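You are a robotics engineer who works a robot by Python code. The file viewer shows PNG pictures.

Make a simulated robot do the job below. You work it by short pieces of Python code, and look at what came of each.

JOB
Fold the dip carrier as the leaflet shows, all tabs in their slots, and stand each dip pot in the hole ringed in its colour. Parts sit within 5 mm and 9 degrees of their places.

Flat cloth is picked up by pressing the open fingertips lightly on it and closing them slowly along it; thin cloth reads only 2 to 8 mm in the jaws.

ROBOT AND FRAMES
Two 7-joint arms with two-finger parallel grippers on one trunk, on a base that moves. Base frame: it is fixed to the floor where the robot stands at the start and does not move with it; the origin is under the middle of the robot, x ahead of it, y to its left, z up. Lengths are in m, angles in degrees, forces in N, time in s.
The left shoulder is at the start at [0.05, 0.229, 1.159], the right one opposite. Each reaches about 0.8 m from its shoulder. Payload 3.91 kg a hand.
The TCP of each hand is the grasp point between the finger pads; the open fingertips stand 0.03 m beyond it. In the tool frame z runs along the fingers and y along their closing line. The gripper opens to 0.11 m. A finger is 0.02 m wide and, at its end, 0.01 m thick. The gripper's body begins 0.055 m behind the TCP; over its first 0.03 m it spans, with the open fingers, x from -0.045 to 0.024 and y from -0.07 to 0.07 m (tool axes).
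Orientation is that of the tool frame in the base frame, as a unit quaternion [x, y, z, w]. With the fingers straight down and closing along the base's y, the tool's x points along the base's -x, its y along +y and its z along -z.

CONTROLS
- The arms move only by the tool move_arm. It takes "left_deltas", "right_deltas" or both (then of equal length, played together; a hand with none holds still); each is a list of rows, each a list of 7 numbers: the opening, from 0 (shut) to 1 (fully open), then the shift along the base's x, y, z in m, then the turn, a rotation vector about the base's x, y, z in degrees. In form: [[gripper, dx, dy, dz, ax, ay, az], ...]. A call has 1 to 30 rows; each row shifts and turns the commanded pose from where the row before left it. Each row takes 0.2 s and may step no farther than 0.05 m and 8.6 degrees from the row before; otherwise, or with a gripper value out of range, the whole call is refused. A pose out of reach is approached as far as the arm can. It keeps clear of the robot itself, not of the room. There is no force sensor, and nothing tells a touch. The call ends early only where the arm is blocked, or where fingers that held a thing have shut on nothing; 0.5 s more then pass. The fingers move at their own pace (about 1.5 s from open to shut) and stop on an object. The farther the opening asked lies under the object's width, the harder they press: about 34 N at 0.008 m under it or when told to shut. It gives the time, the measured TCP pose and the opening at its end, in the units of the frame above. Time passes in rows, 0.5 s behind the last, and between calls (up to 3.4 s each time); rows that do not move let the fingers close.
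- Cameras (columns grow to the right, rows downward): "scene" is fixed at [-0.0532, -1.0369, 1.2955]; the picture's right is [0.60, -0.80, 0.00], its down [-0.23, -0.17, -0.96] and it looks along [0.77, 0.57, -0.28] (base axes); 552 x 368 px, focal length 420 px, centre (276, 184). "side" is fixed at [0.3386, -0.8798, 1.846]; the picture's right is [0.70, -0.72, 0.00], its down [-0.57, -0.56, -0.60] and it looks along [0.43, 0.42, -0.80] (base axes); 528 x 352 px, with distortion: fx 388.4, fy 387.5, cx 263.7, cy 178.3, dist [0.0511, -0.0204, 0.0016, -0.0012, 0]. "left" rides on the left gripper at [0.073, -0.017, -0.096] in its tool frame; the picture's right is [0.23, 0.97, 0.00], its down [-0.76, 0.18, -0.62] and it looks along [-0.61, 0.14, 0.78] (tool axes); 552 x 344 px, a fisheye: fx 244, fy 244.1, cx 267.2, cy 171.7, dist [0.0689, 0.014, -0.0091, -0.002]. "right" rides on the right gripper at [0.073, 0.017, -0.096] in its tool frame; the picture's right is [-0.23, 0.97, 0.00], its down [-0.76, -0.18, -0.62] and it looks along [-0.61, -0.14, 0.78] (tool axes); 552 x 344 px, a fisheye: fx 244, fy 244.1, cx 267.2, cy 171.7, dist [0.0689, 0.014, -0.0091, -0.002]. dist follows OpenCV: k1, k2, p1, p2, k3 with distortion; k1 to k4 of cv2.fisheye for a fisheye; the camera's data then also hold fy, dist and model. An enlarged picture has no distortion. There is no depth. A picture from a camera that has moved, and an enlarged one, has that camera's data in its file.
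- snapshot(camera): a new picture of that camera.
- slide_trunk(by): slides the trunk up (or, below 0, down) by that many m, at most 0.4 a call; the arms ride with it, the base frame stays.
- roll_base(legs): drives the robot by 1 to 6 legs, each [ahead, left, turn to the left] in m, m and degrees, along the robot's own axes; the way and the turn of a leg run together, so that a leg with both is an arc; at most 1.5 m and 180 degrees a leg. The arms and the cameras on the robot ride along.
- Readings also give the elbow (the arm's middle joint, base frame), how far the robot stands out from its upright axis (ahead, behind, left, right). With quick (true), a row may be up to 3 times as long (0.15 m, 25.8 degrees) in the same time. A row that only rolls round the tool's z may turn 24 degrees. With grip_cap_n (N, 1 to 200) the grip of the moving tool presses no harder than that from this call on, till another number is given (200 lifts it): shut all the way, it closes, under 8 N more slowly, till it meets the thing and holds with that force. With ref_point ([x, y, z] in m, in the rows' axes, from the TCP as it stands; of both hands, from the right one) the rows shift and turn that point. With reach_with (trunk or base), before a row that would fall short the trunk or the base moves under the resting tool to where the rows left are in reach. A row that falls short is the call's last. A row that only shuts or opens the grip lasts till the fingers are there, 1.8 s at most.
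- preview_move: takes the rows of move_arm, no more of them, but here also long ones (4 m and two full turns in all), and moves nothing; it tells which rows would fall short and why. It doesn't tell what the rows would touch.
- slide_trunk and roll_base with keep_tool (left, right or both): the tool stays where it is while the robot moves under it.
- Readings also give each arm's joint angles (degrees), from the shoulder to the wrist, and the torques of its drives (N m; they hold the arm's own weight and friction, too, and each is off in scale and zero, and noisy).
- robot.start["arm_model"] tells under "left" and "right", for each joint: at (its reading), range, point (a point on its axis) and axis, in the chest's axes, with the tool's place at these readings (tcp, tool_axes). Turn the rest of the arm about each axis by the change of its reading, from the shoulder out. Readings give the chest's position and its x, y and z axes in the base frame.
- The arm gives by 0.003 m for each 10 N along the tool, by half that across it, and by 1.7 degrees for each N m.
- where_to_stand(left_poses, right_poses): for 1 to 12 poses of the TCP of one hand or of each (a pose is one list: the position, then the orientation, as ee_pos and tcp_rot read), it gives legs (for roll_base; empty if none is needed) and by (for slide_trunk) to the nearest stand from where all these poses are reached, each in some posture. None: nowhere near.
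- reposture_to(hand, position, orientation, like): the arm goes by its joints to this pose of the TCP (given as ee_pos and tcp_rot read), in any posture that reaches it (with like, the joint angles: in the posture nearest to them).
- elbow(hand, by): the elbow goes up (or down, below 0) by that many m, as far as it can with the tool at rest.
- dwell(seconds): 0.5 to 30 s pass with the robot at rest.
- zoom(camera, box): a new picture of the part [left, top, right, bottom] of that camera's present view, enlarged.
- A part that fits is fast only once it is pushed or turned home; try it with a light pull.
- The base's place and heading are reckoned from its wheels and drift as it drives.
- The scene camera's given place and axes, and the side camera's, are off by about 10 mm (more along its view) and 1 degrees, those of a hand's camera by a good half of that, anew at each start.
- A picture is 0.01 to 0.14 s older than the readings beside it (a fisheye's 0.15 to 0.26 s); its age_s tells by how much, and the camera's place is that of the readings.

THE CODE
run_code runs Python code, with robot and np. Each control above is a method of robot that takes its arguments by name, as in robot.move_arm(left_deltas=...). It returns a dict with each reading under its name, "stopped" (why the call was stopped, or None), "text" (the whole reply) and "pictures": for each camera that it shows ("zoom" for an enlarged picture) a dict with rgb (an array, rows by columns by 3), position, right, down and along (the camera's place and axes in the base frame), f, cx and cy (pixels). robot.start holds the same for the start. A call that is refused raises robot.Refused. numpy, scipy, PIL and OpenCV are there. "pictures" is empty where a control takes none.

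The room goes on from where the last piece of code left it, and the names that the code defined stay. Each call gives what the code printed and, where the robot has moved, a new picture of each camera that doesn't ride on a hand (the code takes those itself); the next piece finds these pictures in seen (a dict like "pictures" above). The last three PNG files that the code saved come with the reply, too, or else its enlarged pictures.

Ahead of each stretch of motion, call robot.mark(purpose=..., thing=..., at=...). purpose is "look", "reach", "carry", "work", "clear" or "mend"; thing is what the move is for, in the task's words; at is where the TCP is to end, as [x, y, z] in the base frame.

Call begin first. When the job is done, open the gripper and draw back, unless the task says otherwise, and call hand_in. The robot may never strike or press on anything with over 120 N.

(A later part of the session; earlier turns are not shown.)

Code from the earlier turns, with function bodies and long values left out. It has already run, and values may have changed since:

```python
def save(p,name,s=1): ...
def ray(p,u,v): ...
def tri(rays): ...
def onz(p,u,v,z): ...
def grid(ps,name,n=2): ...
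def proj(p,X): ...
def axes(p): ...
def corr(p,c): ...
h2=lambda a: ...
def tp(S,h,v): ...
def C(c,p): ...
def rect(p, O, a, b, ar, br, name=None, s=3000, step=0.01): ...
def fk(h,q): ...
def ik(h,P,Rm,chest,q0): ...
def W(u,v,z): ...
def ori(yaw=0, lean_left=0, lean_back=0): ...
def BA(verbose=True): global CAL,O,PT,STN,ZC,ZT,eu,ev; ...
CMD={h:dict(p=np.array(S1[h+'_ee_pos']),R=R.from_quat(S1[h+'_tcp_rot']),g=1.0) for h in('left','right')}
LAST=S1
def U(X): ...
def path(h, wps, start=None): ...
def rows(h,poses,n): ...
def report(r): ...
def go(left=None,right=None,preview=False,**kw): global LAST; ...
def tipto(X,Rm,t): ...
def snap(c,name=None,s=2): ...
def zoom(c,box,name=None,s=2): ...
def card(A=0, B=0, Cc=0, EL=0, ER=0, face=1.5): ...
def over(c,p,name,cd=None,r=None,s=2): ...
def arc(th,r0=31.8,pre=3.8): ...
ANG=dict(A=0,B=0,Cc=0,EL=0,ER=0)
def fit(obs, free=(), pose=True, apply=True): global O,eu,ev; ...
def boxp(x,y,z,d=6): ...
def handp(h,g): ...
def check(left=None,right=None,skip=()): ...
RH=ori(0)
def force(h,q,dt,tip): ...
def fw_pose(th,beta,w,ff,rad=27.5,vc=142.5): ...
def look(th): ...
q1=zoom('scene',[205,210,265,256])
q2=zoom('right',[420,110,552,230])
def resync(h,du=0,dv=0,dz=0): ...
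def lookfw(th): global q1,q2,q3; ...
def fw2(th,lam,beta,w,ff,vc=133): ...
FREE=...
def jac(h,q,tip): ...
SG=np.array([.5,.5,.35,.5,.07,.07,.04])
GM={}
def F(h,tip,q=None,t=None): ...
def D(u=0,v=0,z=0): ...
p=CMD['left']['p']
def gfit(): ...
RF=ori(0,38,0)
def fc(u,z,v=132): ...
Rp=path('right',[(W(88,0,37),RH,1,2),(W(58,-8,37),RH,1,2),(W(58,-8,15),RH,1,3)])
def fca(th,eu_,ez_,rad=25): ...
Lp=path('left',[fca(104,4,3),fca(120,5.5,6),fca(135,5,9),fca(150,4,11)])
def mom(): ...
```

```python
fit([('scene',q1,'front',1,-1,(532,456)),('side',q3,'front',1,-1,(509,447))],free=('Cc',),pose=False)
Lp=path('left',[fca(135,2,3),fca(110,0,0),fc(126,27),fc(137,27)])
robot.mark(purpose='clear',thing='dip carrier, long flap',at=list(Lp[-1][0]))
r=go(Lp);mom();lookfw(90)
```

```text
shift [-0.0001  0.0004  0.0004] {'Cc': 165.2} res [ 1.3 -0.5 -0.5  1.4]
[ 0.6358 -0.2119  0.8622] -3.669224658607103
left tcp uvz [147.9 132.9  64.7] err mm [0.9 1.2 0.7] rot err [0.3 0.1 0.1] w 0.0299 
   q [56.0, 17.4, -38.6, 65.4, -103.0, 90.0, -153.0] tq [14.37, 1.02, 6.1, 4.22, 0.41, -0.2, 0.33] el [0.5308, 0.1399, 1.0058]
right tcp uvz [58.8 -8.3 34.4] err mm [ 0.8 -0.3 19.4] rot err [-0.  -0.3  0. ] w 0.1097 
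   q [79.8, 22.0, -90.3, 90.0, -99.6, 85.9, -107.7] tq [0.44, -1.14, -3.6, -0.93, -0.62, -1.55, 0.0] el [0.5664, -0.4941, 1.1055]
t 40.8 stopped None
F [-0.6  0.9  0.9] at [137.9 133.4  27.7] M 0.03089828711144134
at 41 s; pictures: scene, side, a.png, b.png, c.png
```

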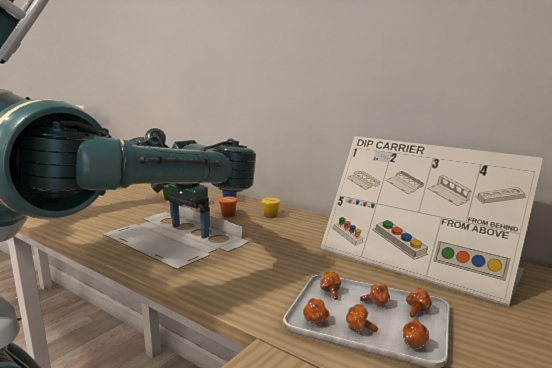

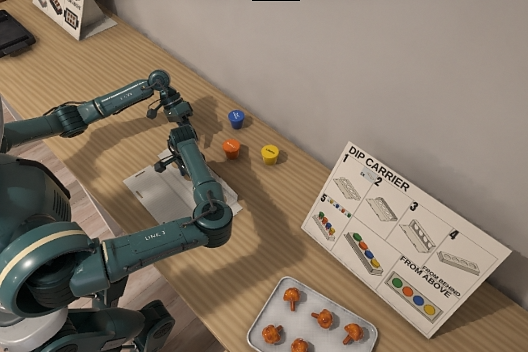

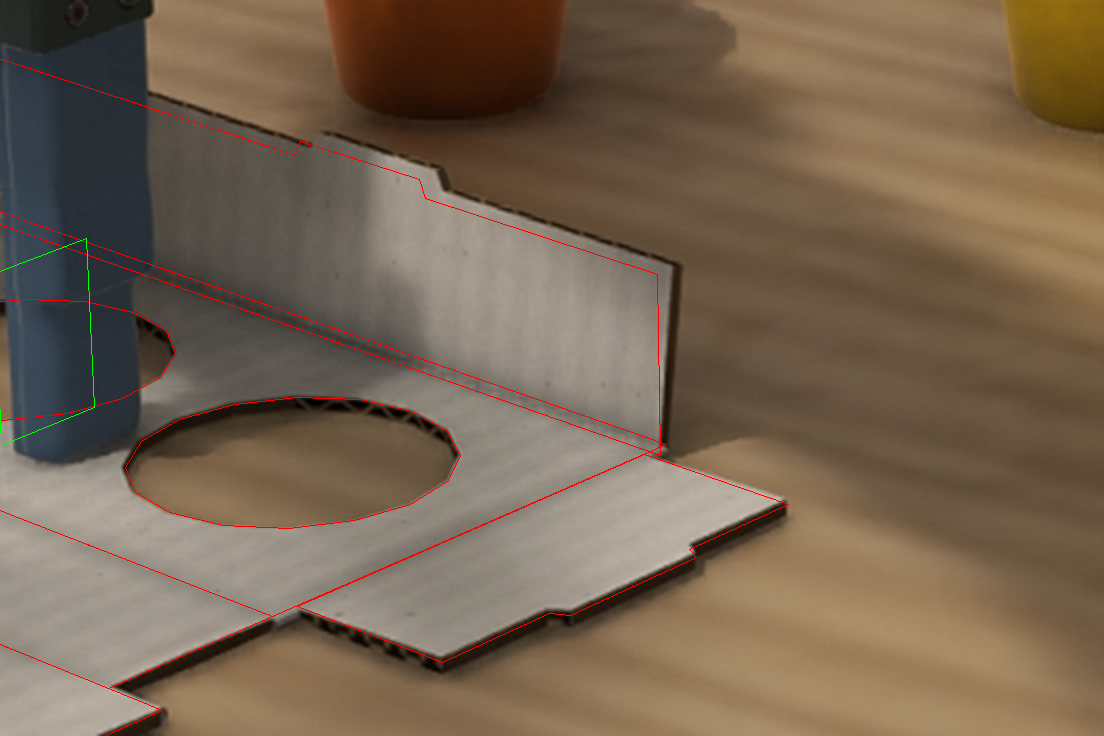

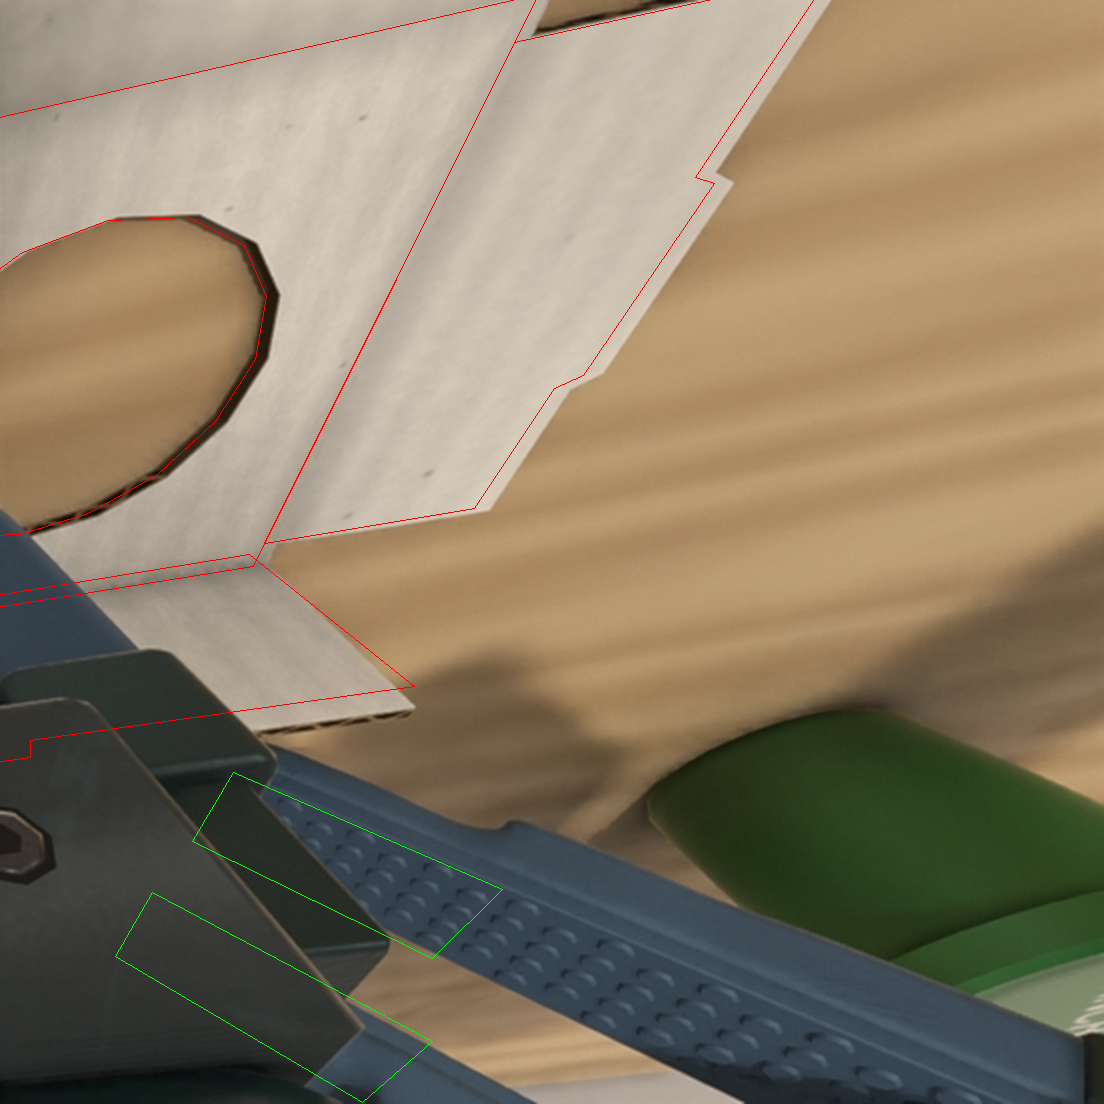

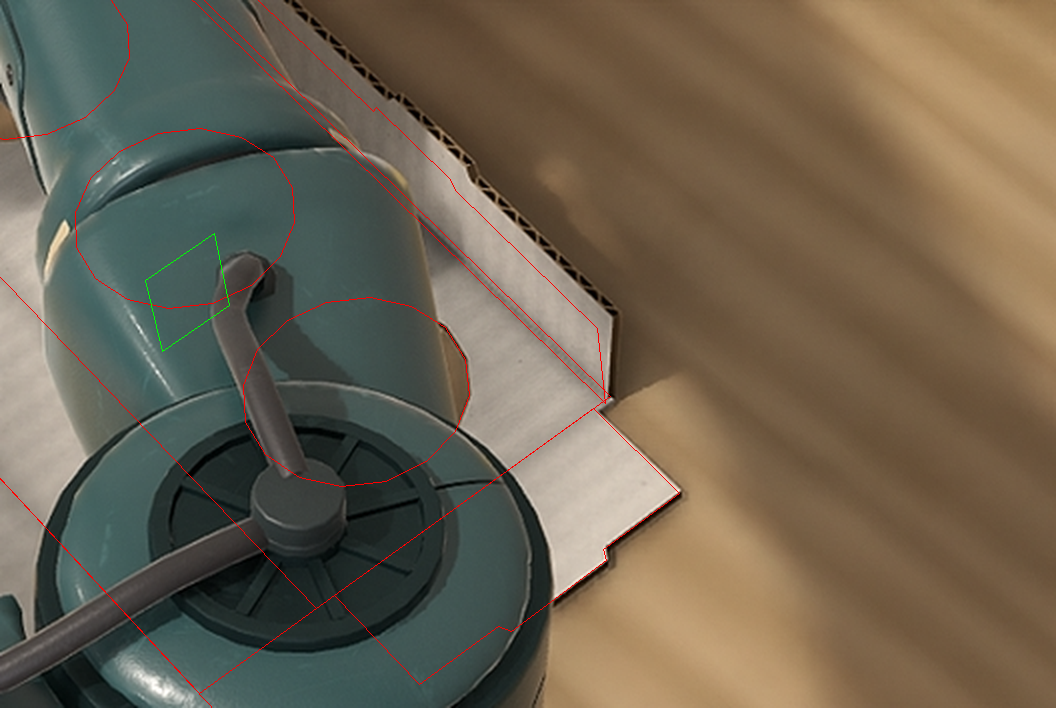

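```python
fit([('scene',q1,'front',1,1,(674,267)),('side',q3,'front',1,1,(613,316))],free=('Cc',),pose=False)
FREE['left'].append((LAST['left_joint angles'],LAST['left_joint torques']));gfit()
Lp=path('left',[fc(124,25),fca(112,2,1),fca(138,2,4),fca(160,1,6),fca(180,0,11)])
robot.mark(purpose='work',thing='dip carrier, long flap',at=list(Lp[-1][0]+D(z=11)))
r=go(Lp);mom();lookfw(180)
```

```text
shift [0.     0.0003 0.0006] {'Cc': 82.2} res [ 0.8  0.1 -0.4  1. ]
[ 0.6358 -0.2119  0.8622] -3.6685894120094686
left tcp uvz [106.7 134.6  43.1] err mm [ 0.7  2.9 14.3] rot err [-0.3 -0.1  0.1] w 0.0277 
   q [48.0, 22.6, -38.6, 78.1, -102.4, 87.6, -149.1] tq [2.92, 3.03, 0.27, -2.12, -2.25, 0.33, 0.1] el [0.5033, 0.1678, 0.9758]
right tcp uvz [58.6 -8.3 34.4] err mm [ 0.6 -0.3 19.4] rot err [-0.1 -0.6 -0.1] w 0.1097 
   q [79.7, 21.9, -90.4, 89.8, -99.8, 85.7, -107.8] tq [0.67, -1.47, -3.71, 0.28, 0.01, -0.98, 0.06] el [0.5664, -0.4941, 1.1055]
t 42.2 stopped None
F [  2.6  -0.6 -23.2] at [ 96.8 134.6   6.1] M 0.5486488483217973
at 42 s; pictures: scene, side, a.png, b.png, c.png
```

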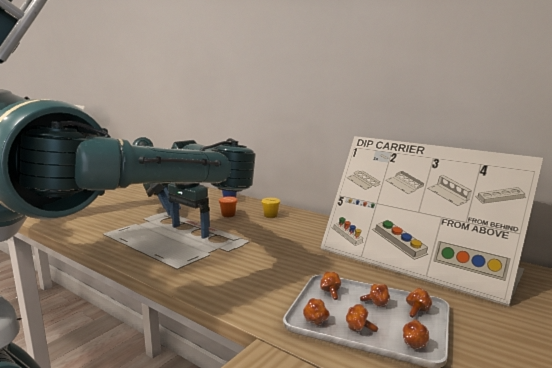

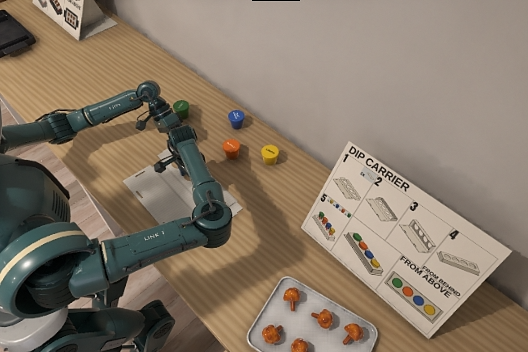

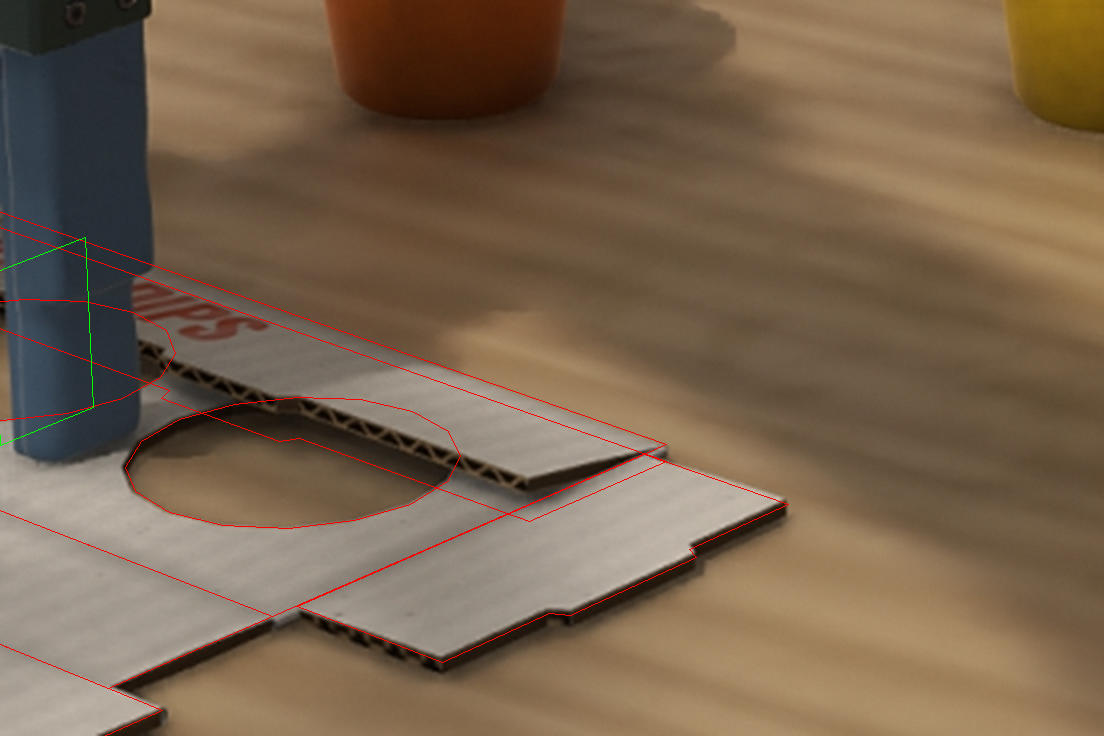

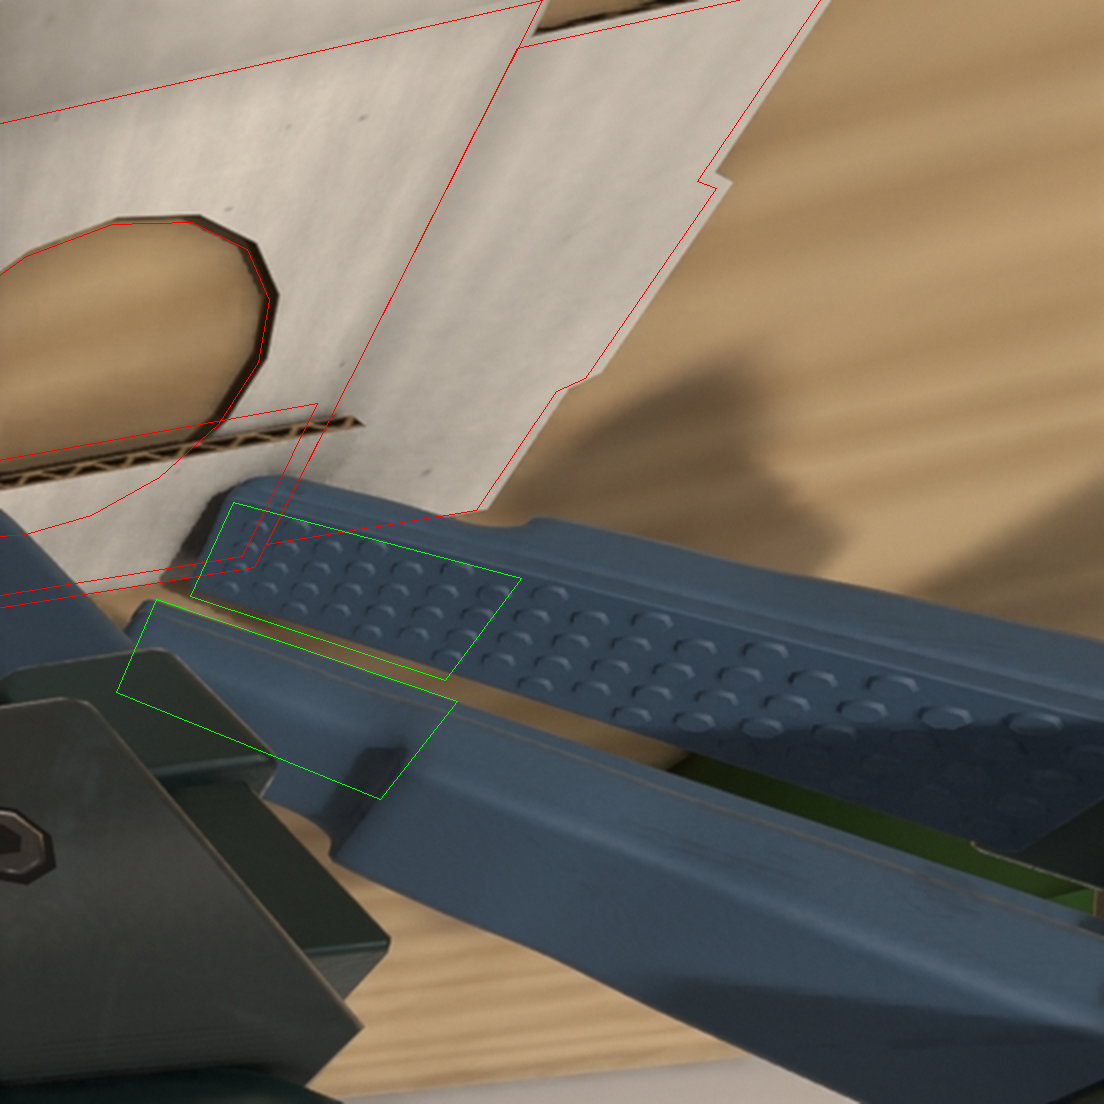

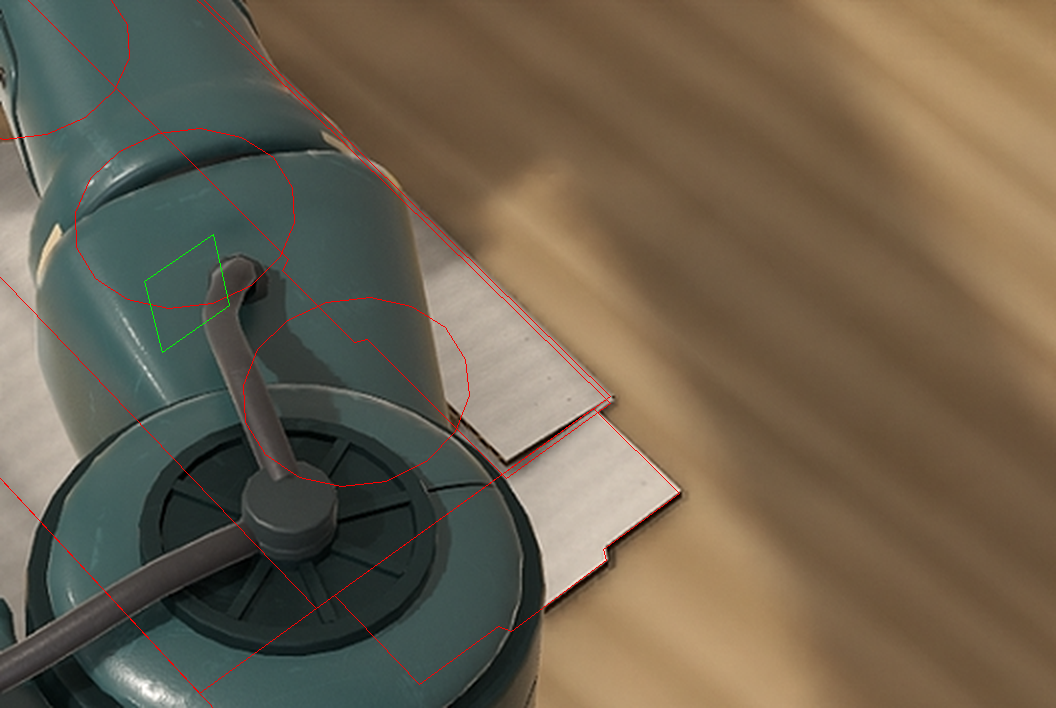

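```python
fit([('scene',q1,'front',1,-1,(528,479)),('side',q3,'front',1,-1,(507,458))],free=('Cc',),pose=False)
RE=ori(0,3,0)
def pe(v,z,Rm=None,w=80,u=76.5): Rm=Rm or RE;return (tipto(W(u,v,z),Rm,[0,w/2,30]),Rm,w/110,1)
Lp=path('left',[fca(150,1,3),fca(120,1,0),fc(120,31),fc(125,44),pe(150,52,ori(0,30,0),50,118),pe(165,46,ori(0,22,0),70,92),pe(178,32,ori(0,14,0),80,78),pe(185,15,ori(0,6,0)),pe(186,4),pe(185,-.3),pe(181,-.3),pe(176,-.3),pe(172,-.3)])
check(Lp,[(W(58,-8,33),RH,1)]);go(Lp,preview=True)
robot.dwell(seconds=3)
robot.mark(purpose='reach',thing='dip carrier, left end flap',at=list(Lp[-1][0]))
r=go(Lp);print(F('left',[0,40,30]),U(tp(LAST,'left',[0,.04,.03])))
lookfw(86)
over('left',zoom('left',[260,80,400,200]),'b.png',card(Cc=86),LAST)
```

```text
shift [-0.0001  0.0004  0.0003] {'Cc': 172.0} res [ 1.5 -0.4 -0.4  1.3]
[ 0.6358 -0.2119  0.8622] -3.6683071847843527
hands | L finger z, body z, pots | R finger z, body z, pots
[[ 42  49  58  59  50  30  25  27  23  22  18  13   9]
 [ 10  22  29  42  47  42  30  14   3  -1  -1  -1  -1]
 [ 53  65  72  85 106 114 109  97  88  83  83  83  83]
 [ 67  64  59  63  81 104 112 109 107 106 107 110 112]
 [  3   3   3   3   3   3   3   3   3   3   3   3   3]
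 [ 88  88  88  88  88  88  88  88  88  88  88  88  88]
 [ 96  96  96  96  96  96  96  96  96  96  96  96  96]]
13 every row is in reach
left tcp uvz [ 78.2 140.1  31.9] err mm [1.7 6.5 0.2] rot err [ 1.4 -0.   0.6] w 0.0814 
   q [59.9, 20.7, -60.3, 85.4, -118.9, 102.5, -129.4] tq [11.95, -5.76, 6.63, 4.14, 0.88, -1.67, 0.31] el [0.5344, 0.1549, 1.0177]
right tcp uvz [58.8 -8.2 34.4] err mm [ 0.8 -0.2 19.4] rot err [-0.  -0.2  0. ] w 0.1097 
   q [79.8, 22.1, -90.3, 90.0, -99.6, 85.8, -107.8] tq [0.76, -2.16, -3.45, -0.34, -0.47, -1.68, 0.04] el [0.5679, -0.4981, 1.1063]
t 48.0 stopped None
(array([ 0.9, -8.3, -2.2]), array([ 0.22,  1.26,  0.15, -0.06,  0.09, -0.01, -0.07])) [ 77.8003 179.2163   0.8001]
at 48 s; pictures: scene, side, a.png, c.png, b.png
```

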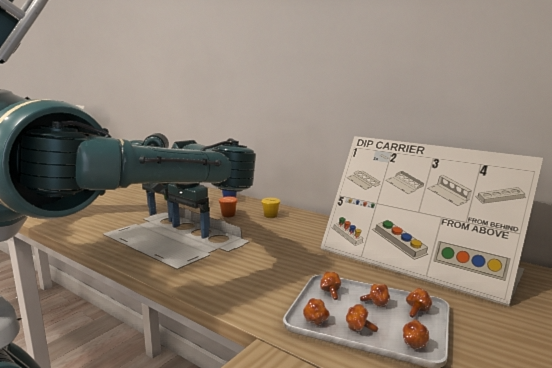

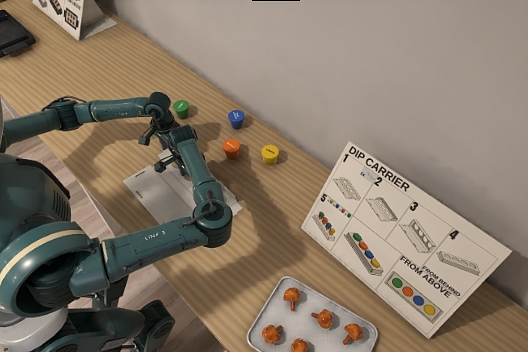

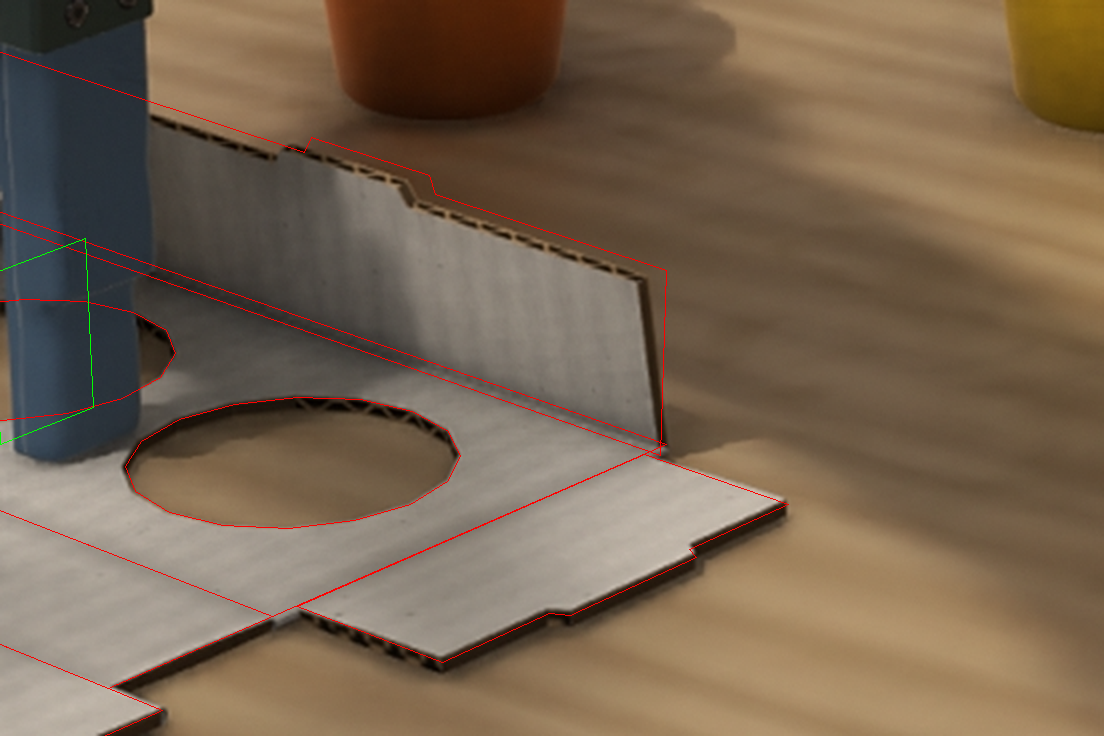

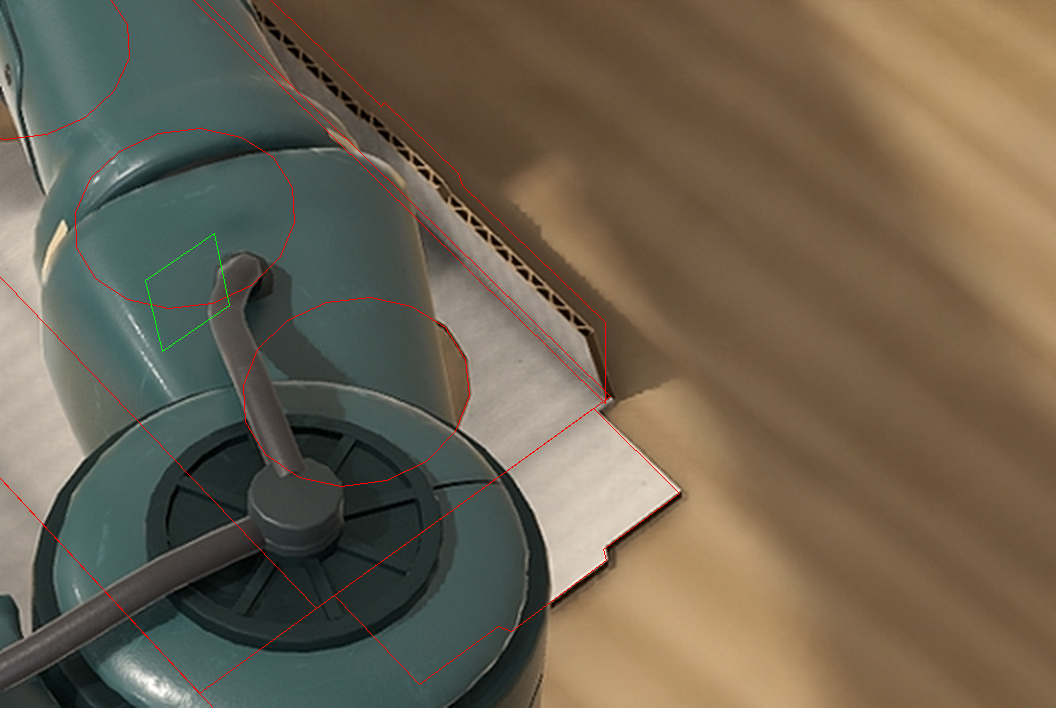

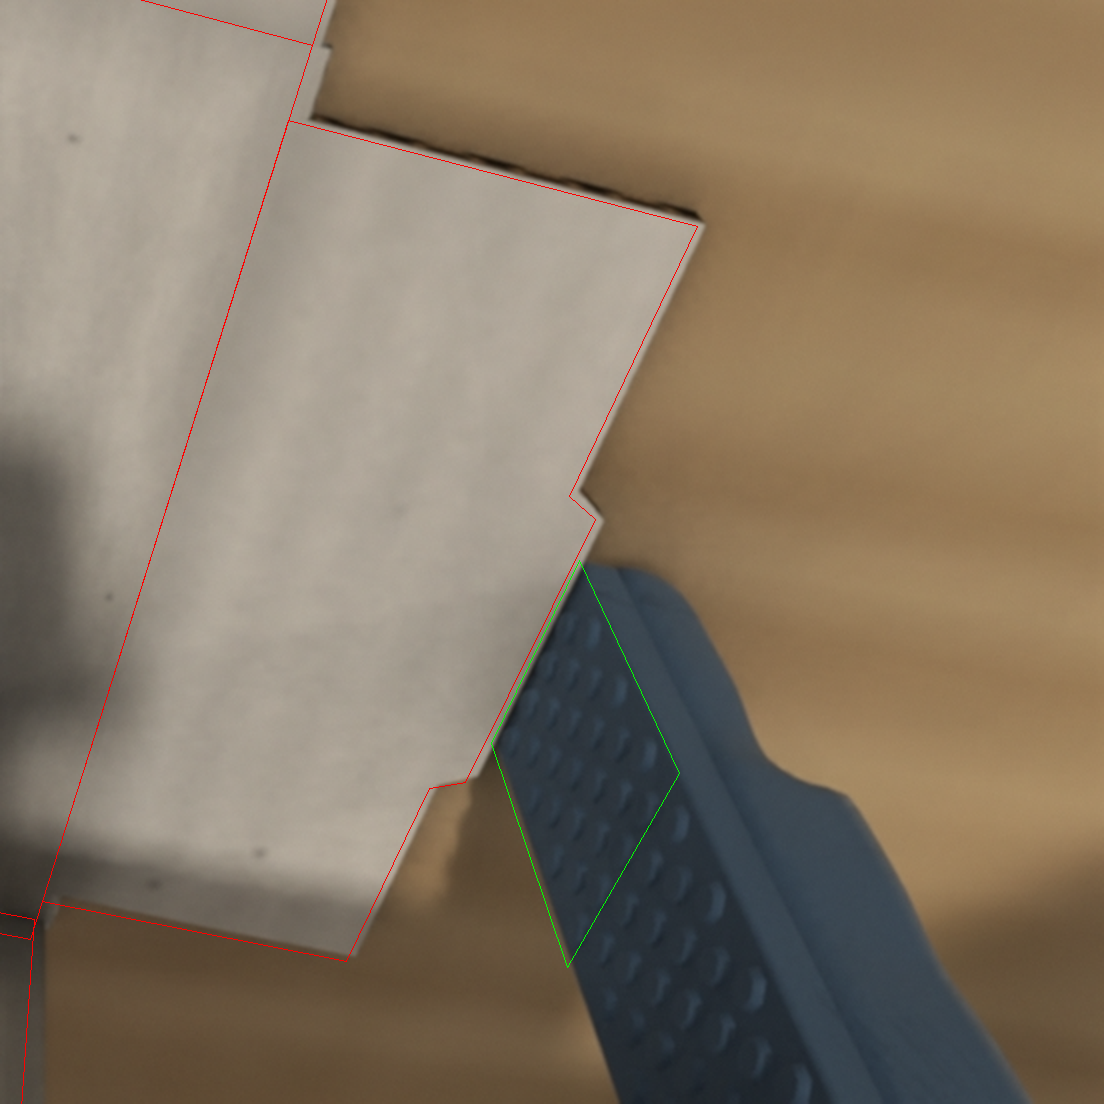

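```python
fit([('scene',q1,'front',1,1,(639,280)),('side',q3,'front',1,1,(586,336))],free=('Cc',),pose=False)
def pea(th,lam,w,rad=28,ff=1):
    t=np.radians(th);return pe(143.7+rad*np.cos(t)+(1.3-ff)*np.sin(t),1.0+rad*np.sin(t)+(ff-1.3)*np.cos(t),ori(0,lam,0),w)
Lp=path('left',[pea(10,5,80),pea(22,9,80),pea(35,13,80),pea(48,17,80),pea(61,20,78)])
check(Lp,[(W(58,-8,33),RH,1)])
robot.mark(purpose='work',thing='dip carrier, left end flap',at=list(Lp[-1][0]))
r=go(Lp);print(F('left',[0,40,30]),U(tp(LAST,'left',[0,.039,.03])))
lookfw(97)
over('left',zoom('left',[260,80,400,200]),'b.png',card(Cc=97,EL=60),LAST)
```

```text
shift [-0.0001  0.0005  0.0008] {'Cc': 96.5} res [ 1.4  1.4 -0.   0.8]
[ 0.6358 -0.2119  0.8622] -3.66746825311926
hands | L finger z, body z, pots | R finger z, body z, pots
[[ 13  13  13  12  11]
 [  5  10  15  19  22]
 [ 88  91  94  96  97]
 [112 112 111 112 112]
 [  3   3   3   3   3]
 [ 88  88  88  88  88]
 [ 96  96  96  96  96]]
left tcp uvz [ 77.6 131.5  64.7] err mm [ 1.1  0.4 -2.2] rot err [0.4 0.1 0.3] w 0.0778 
   q [56.4, 25.1, -50.7, 89.1, -108.3, 95.8, -132.7] tq [12.16, 0.79, 6.96, 3.28, 0.07, -0.32, 0.24] el [0.5236, 0.1763, 1.0117]
right tcp uvz [58.8 -8.2 34.4] err mm [ 0.8 -0.2 19.4] rot err [-0.  -0.2  0. ] w 0.1097 
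   q [79.8, 22.0, -90.3, 90.0, -99.6, 85.9, -107.7] tq [0.32, -0.94, -3.47, -0.37, -0.6, -1.5, -0.14] el [0.5698, -0.4932, 1.1071]
t 49.5 stopped None
(array([ 0.2, -0.1, -0.7]), array([ 0.4 , -0.31, -0.19, -0.5 , -0.01,  0.  ,  0.02])) [ 77.3702 158.1991  23.371 ]
at 50 s; pictures: scene, side, a.png, c.png, b.png
```

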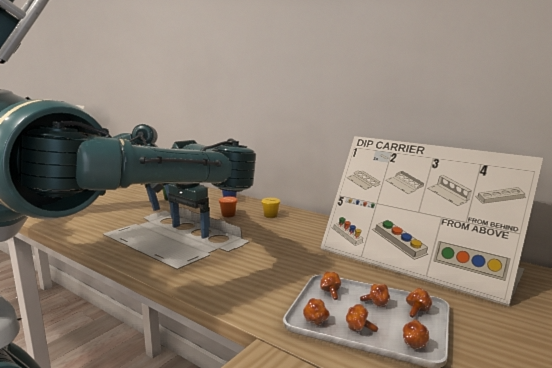

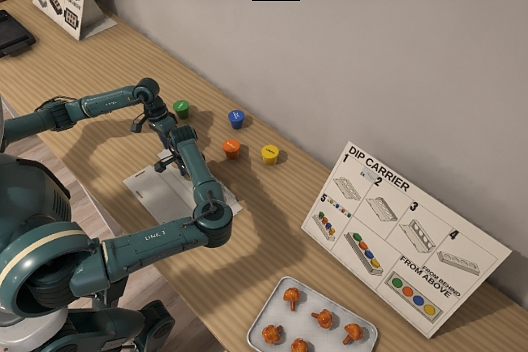

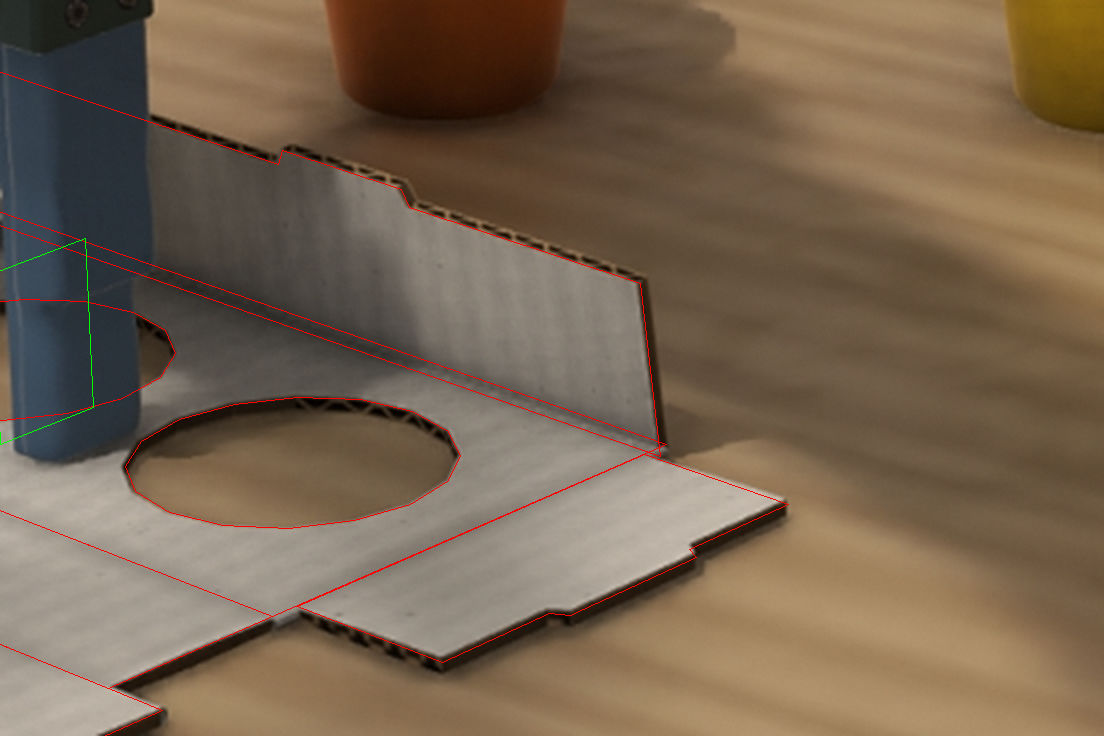

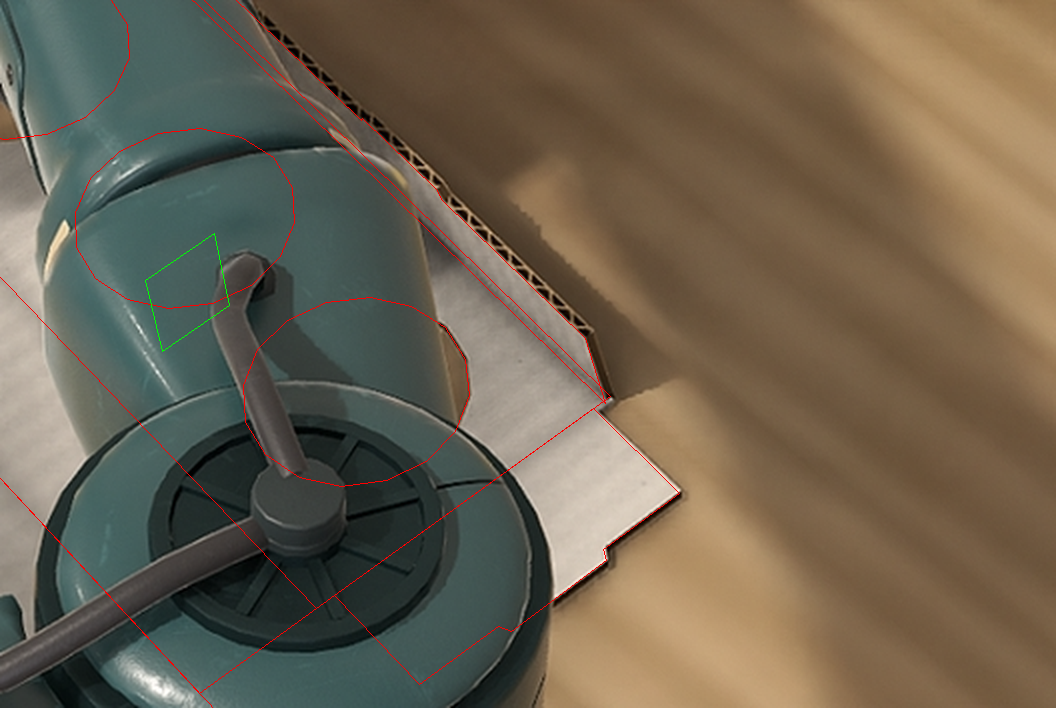

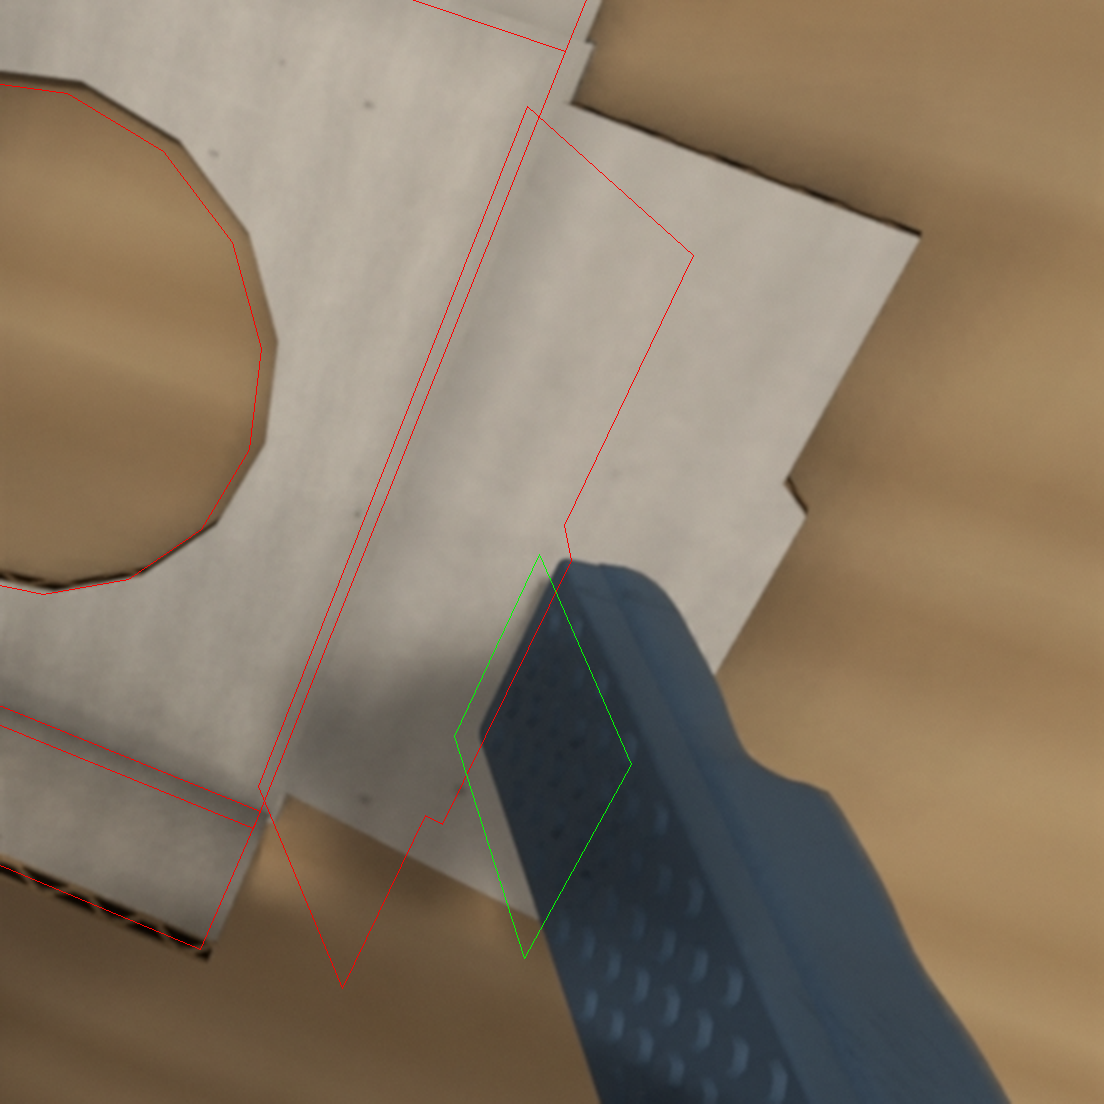

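```python
FREE['left'].append((LAST['left_joint angles'],LAST['left_joint torques']));gfit()
def lookL(**a):
    global q1,q2,q3
    an=dict(ANG);an.update(a)
    q1=zoom('scene',[135,192,189,228]);over('scene',q1,'a.png',card(**an),LAST)
    q2=zoom('right',[420,40,552,200]);over('right',q2,'b.png',card(**an),LAST)
    q3=zoom('side',[150,130,216,174]);over('side',q3,'c.png',card(**an),LAST)
ANG['ER']=0
lookL()
```

```text
at 50 s; pictures: a.png, b.png, c.png
```

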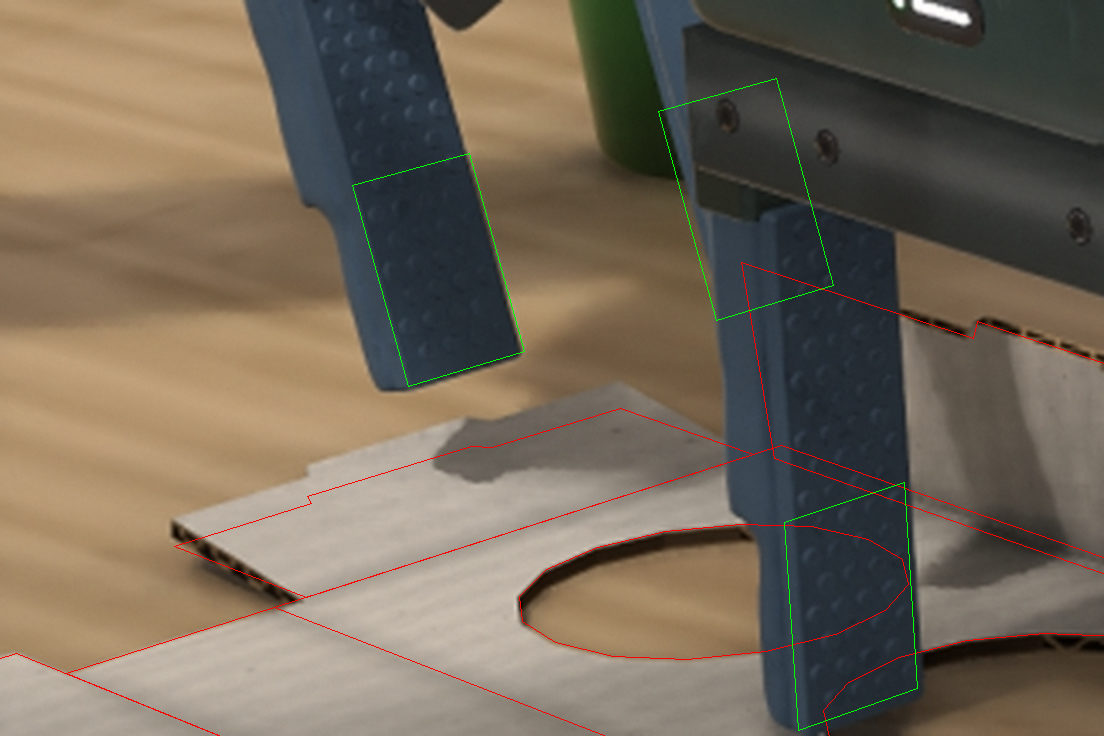

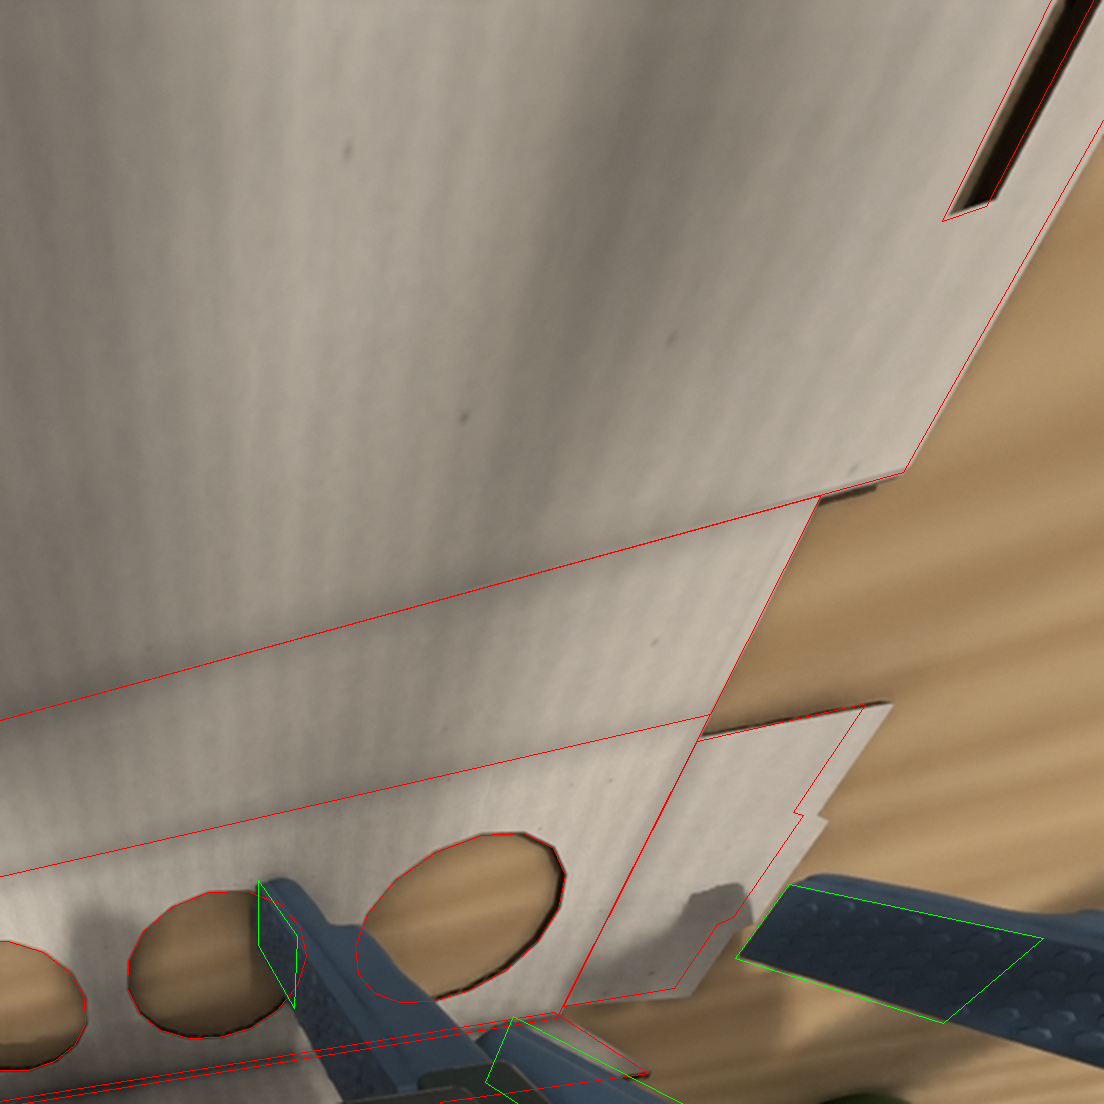

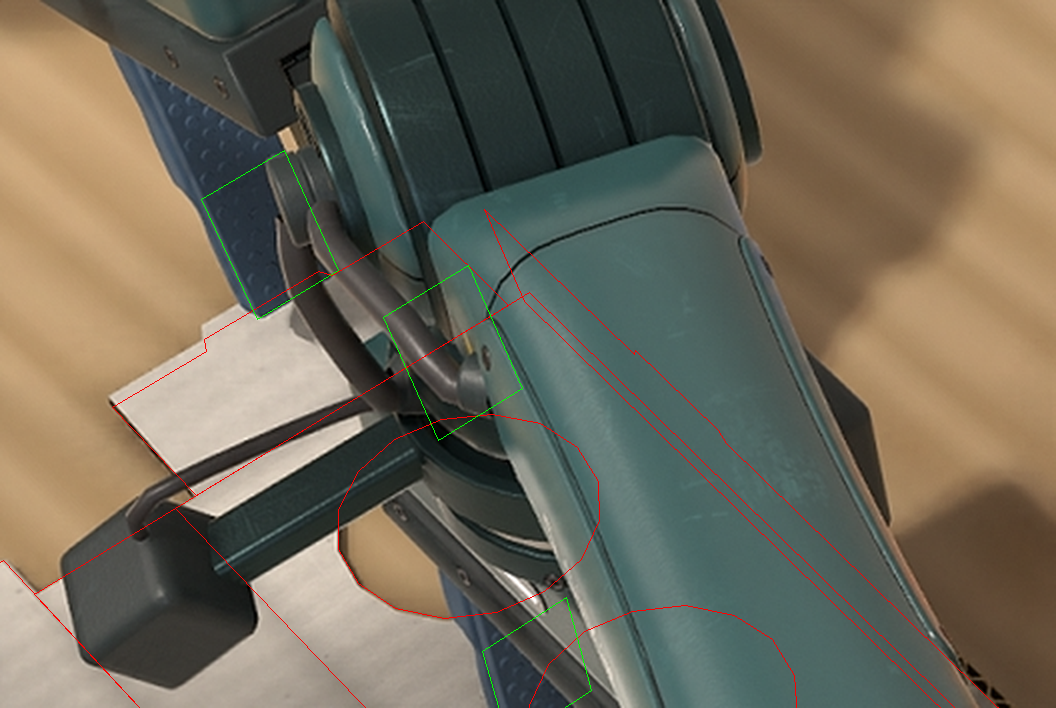

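```python
fit([('scene',q1,'end1',1,1,(171,519)),('scene',q1,'end1',6,1,(617,382))],free=('EL',),pose=False)
RE=ori(0,21,0)
Lp=path('left',[pe(148,23,RE,36,88)[:3]+(2,),pe(132,23,RE,36,101),pe(132,23,RE,36,107),pe(132,23,RE,36,110)])
check(Lp,[(W(58,-8,33),RH,1)])
robot.mark(purpose='work',thing='dip carrier, long flap',at=list(Lp[-1][0]))
r=go(Lp);print(F('left',[-10,20,20]),U(tp(LAST,'left',[-.01,.02,.02])))
lookfw(90)
```

```text
shift [-0.0009  0.0007  0.0038] {'EL': 7.7} res [1.4 0.1 1.9 0. ]
[ 0.6358 -0.2119  0.8622] -3.663656451187117
hands | L finger z, body z, pots | R finger z, body z, pots
[[ 36  42  30  30  30]
 [ 24  19  19  19  19]
 [ 91  86  86  86  86]
 [103  93  92  87  85]
 [  3   3   3   3   3]
 [ 88  88  88  88  88]
 [ 96  96  96  96  96]]
left tcp uvz [108.9 126.5  55.5] err mm [-1.1  0.6 -1.9] rot err [0.2 0.1 0.4] w 0.0355 
   q [58.7, 21.3, -51.5, 78.9, -108.5, 93.2, -138.3] tq [13.58, 0.06, 6.94, 2.77, -0.13, -0.54, 0.29] el [0.5322, 0.1582, 1.0154]
right tcp uvz [58.8 -8.2 34.4] err mm [ 0.8 -0.2 19.4] rot err [-0.  -0.2  0. ] w 0.1097 
   q [79.8, 22.0, -90.3, 89.9, -99.6, 85.8, -107.7] tq [0.45, -1.42, -3.49, -0.36, -0.47, -1.46, -0.06] el [0.5698, -0.4932, 1.1071]
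t 50.8 stopped None
(array([ 1.7, -0.1, -0.8]), array([ 0.06,  0.33, -0.12,  0.11,  0.02,  0.01, -0.06])) [118.7512 138.1774  29.7025]
at 51 s; pictures: scene, side, a.png, b.png, c.png
```

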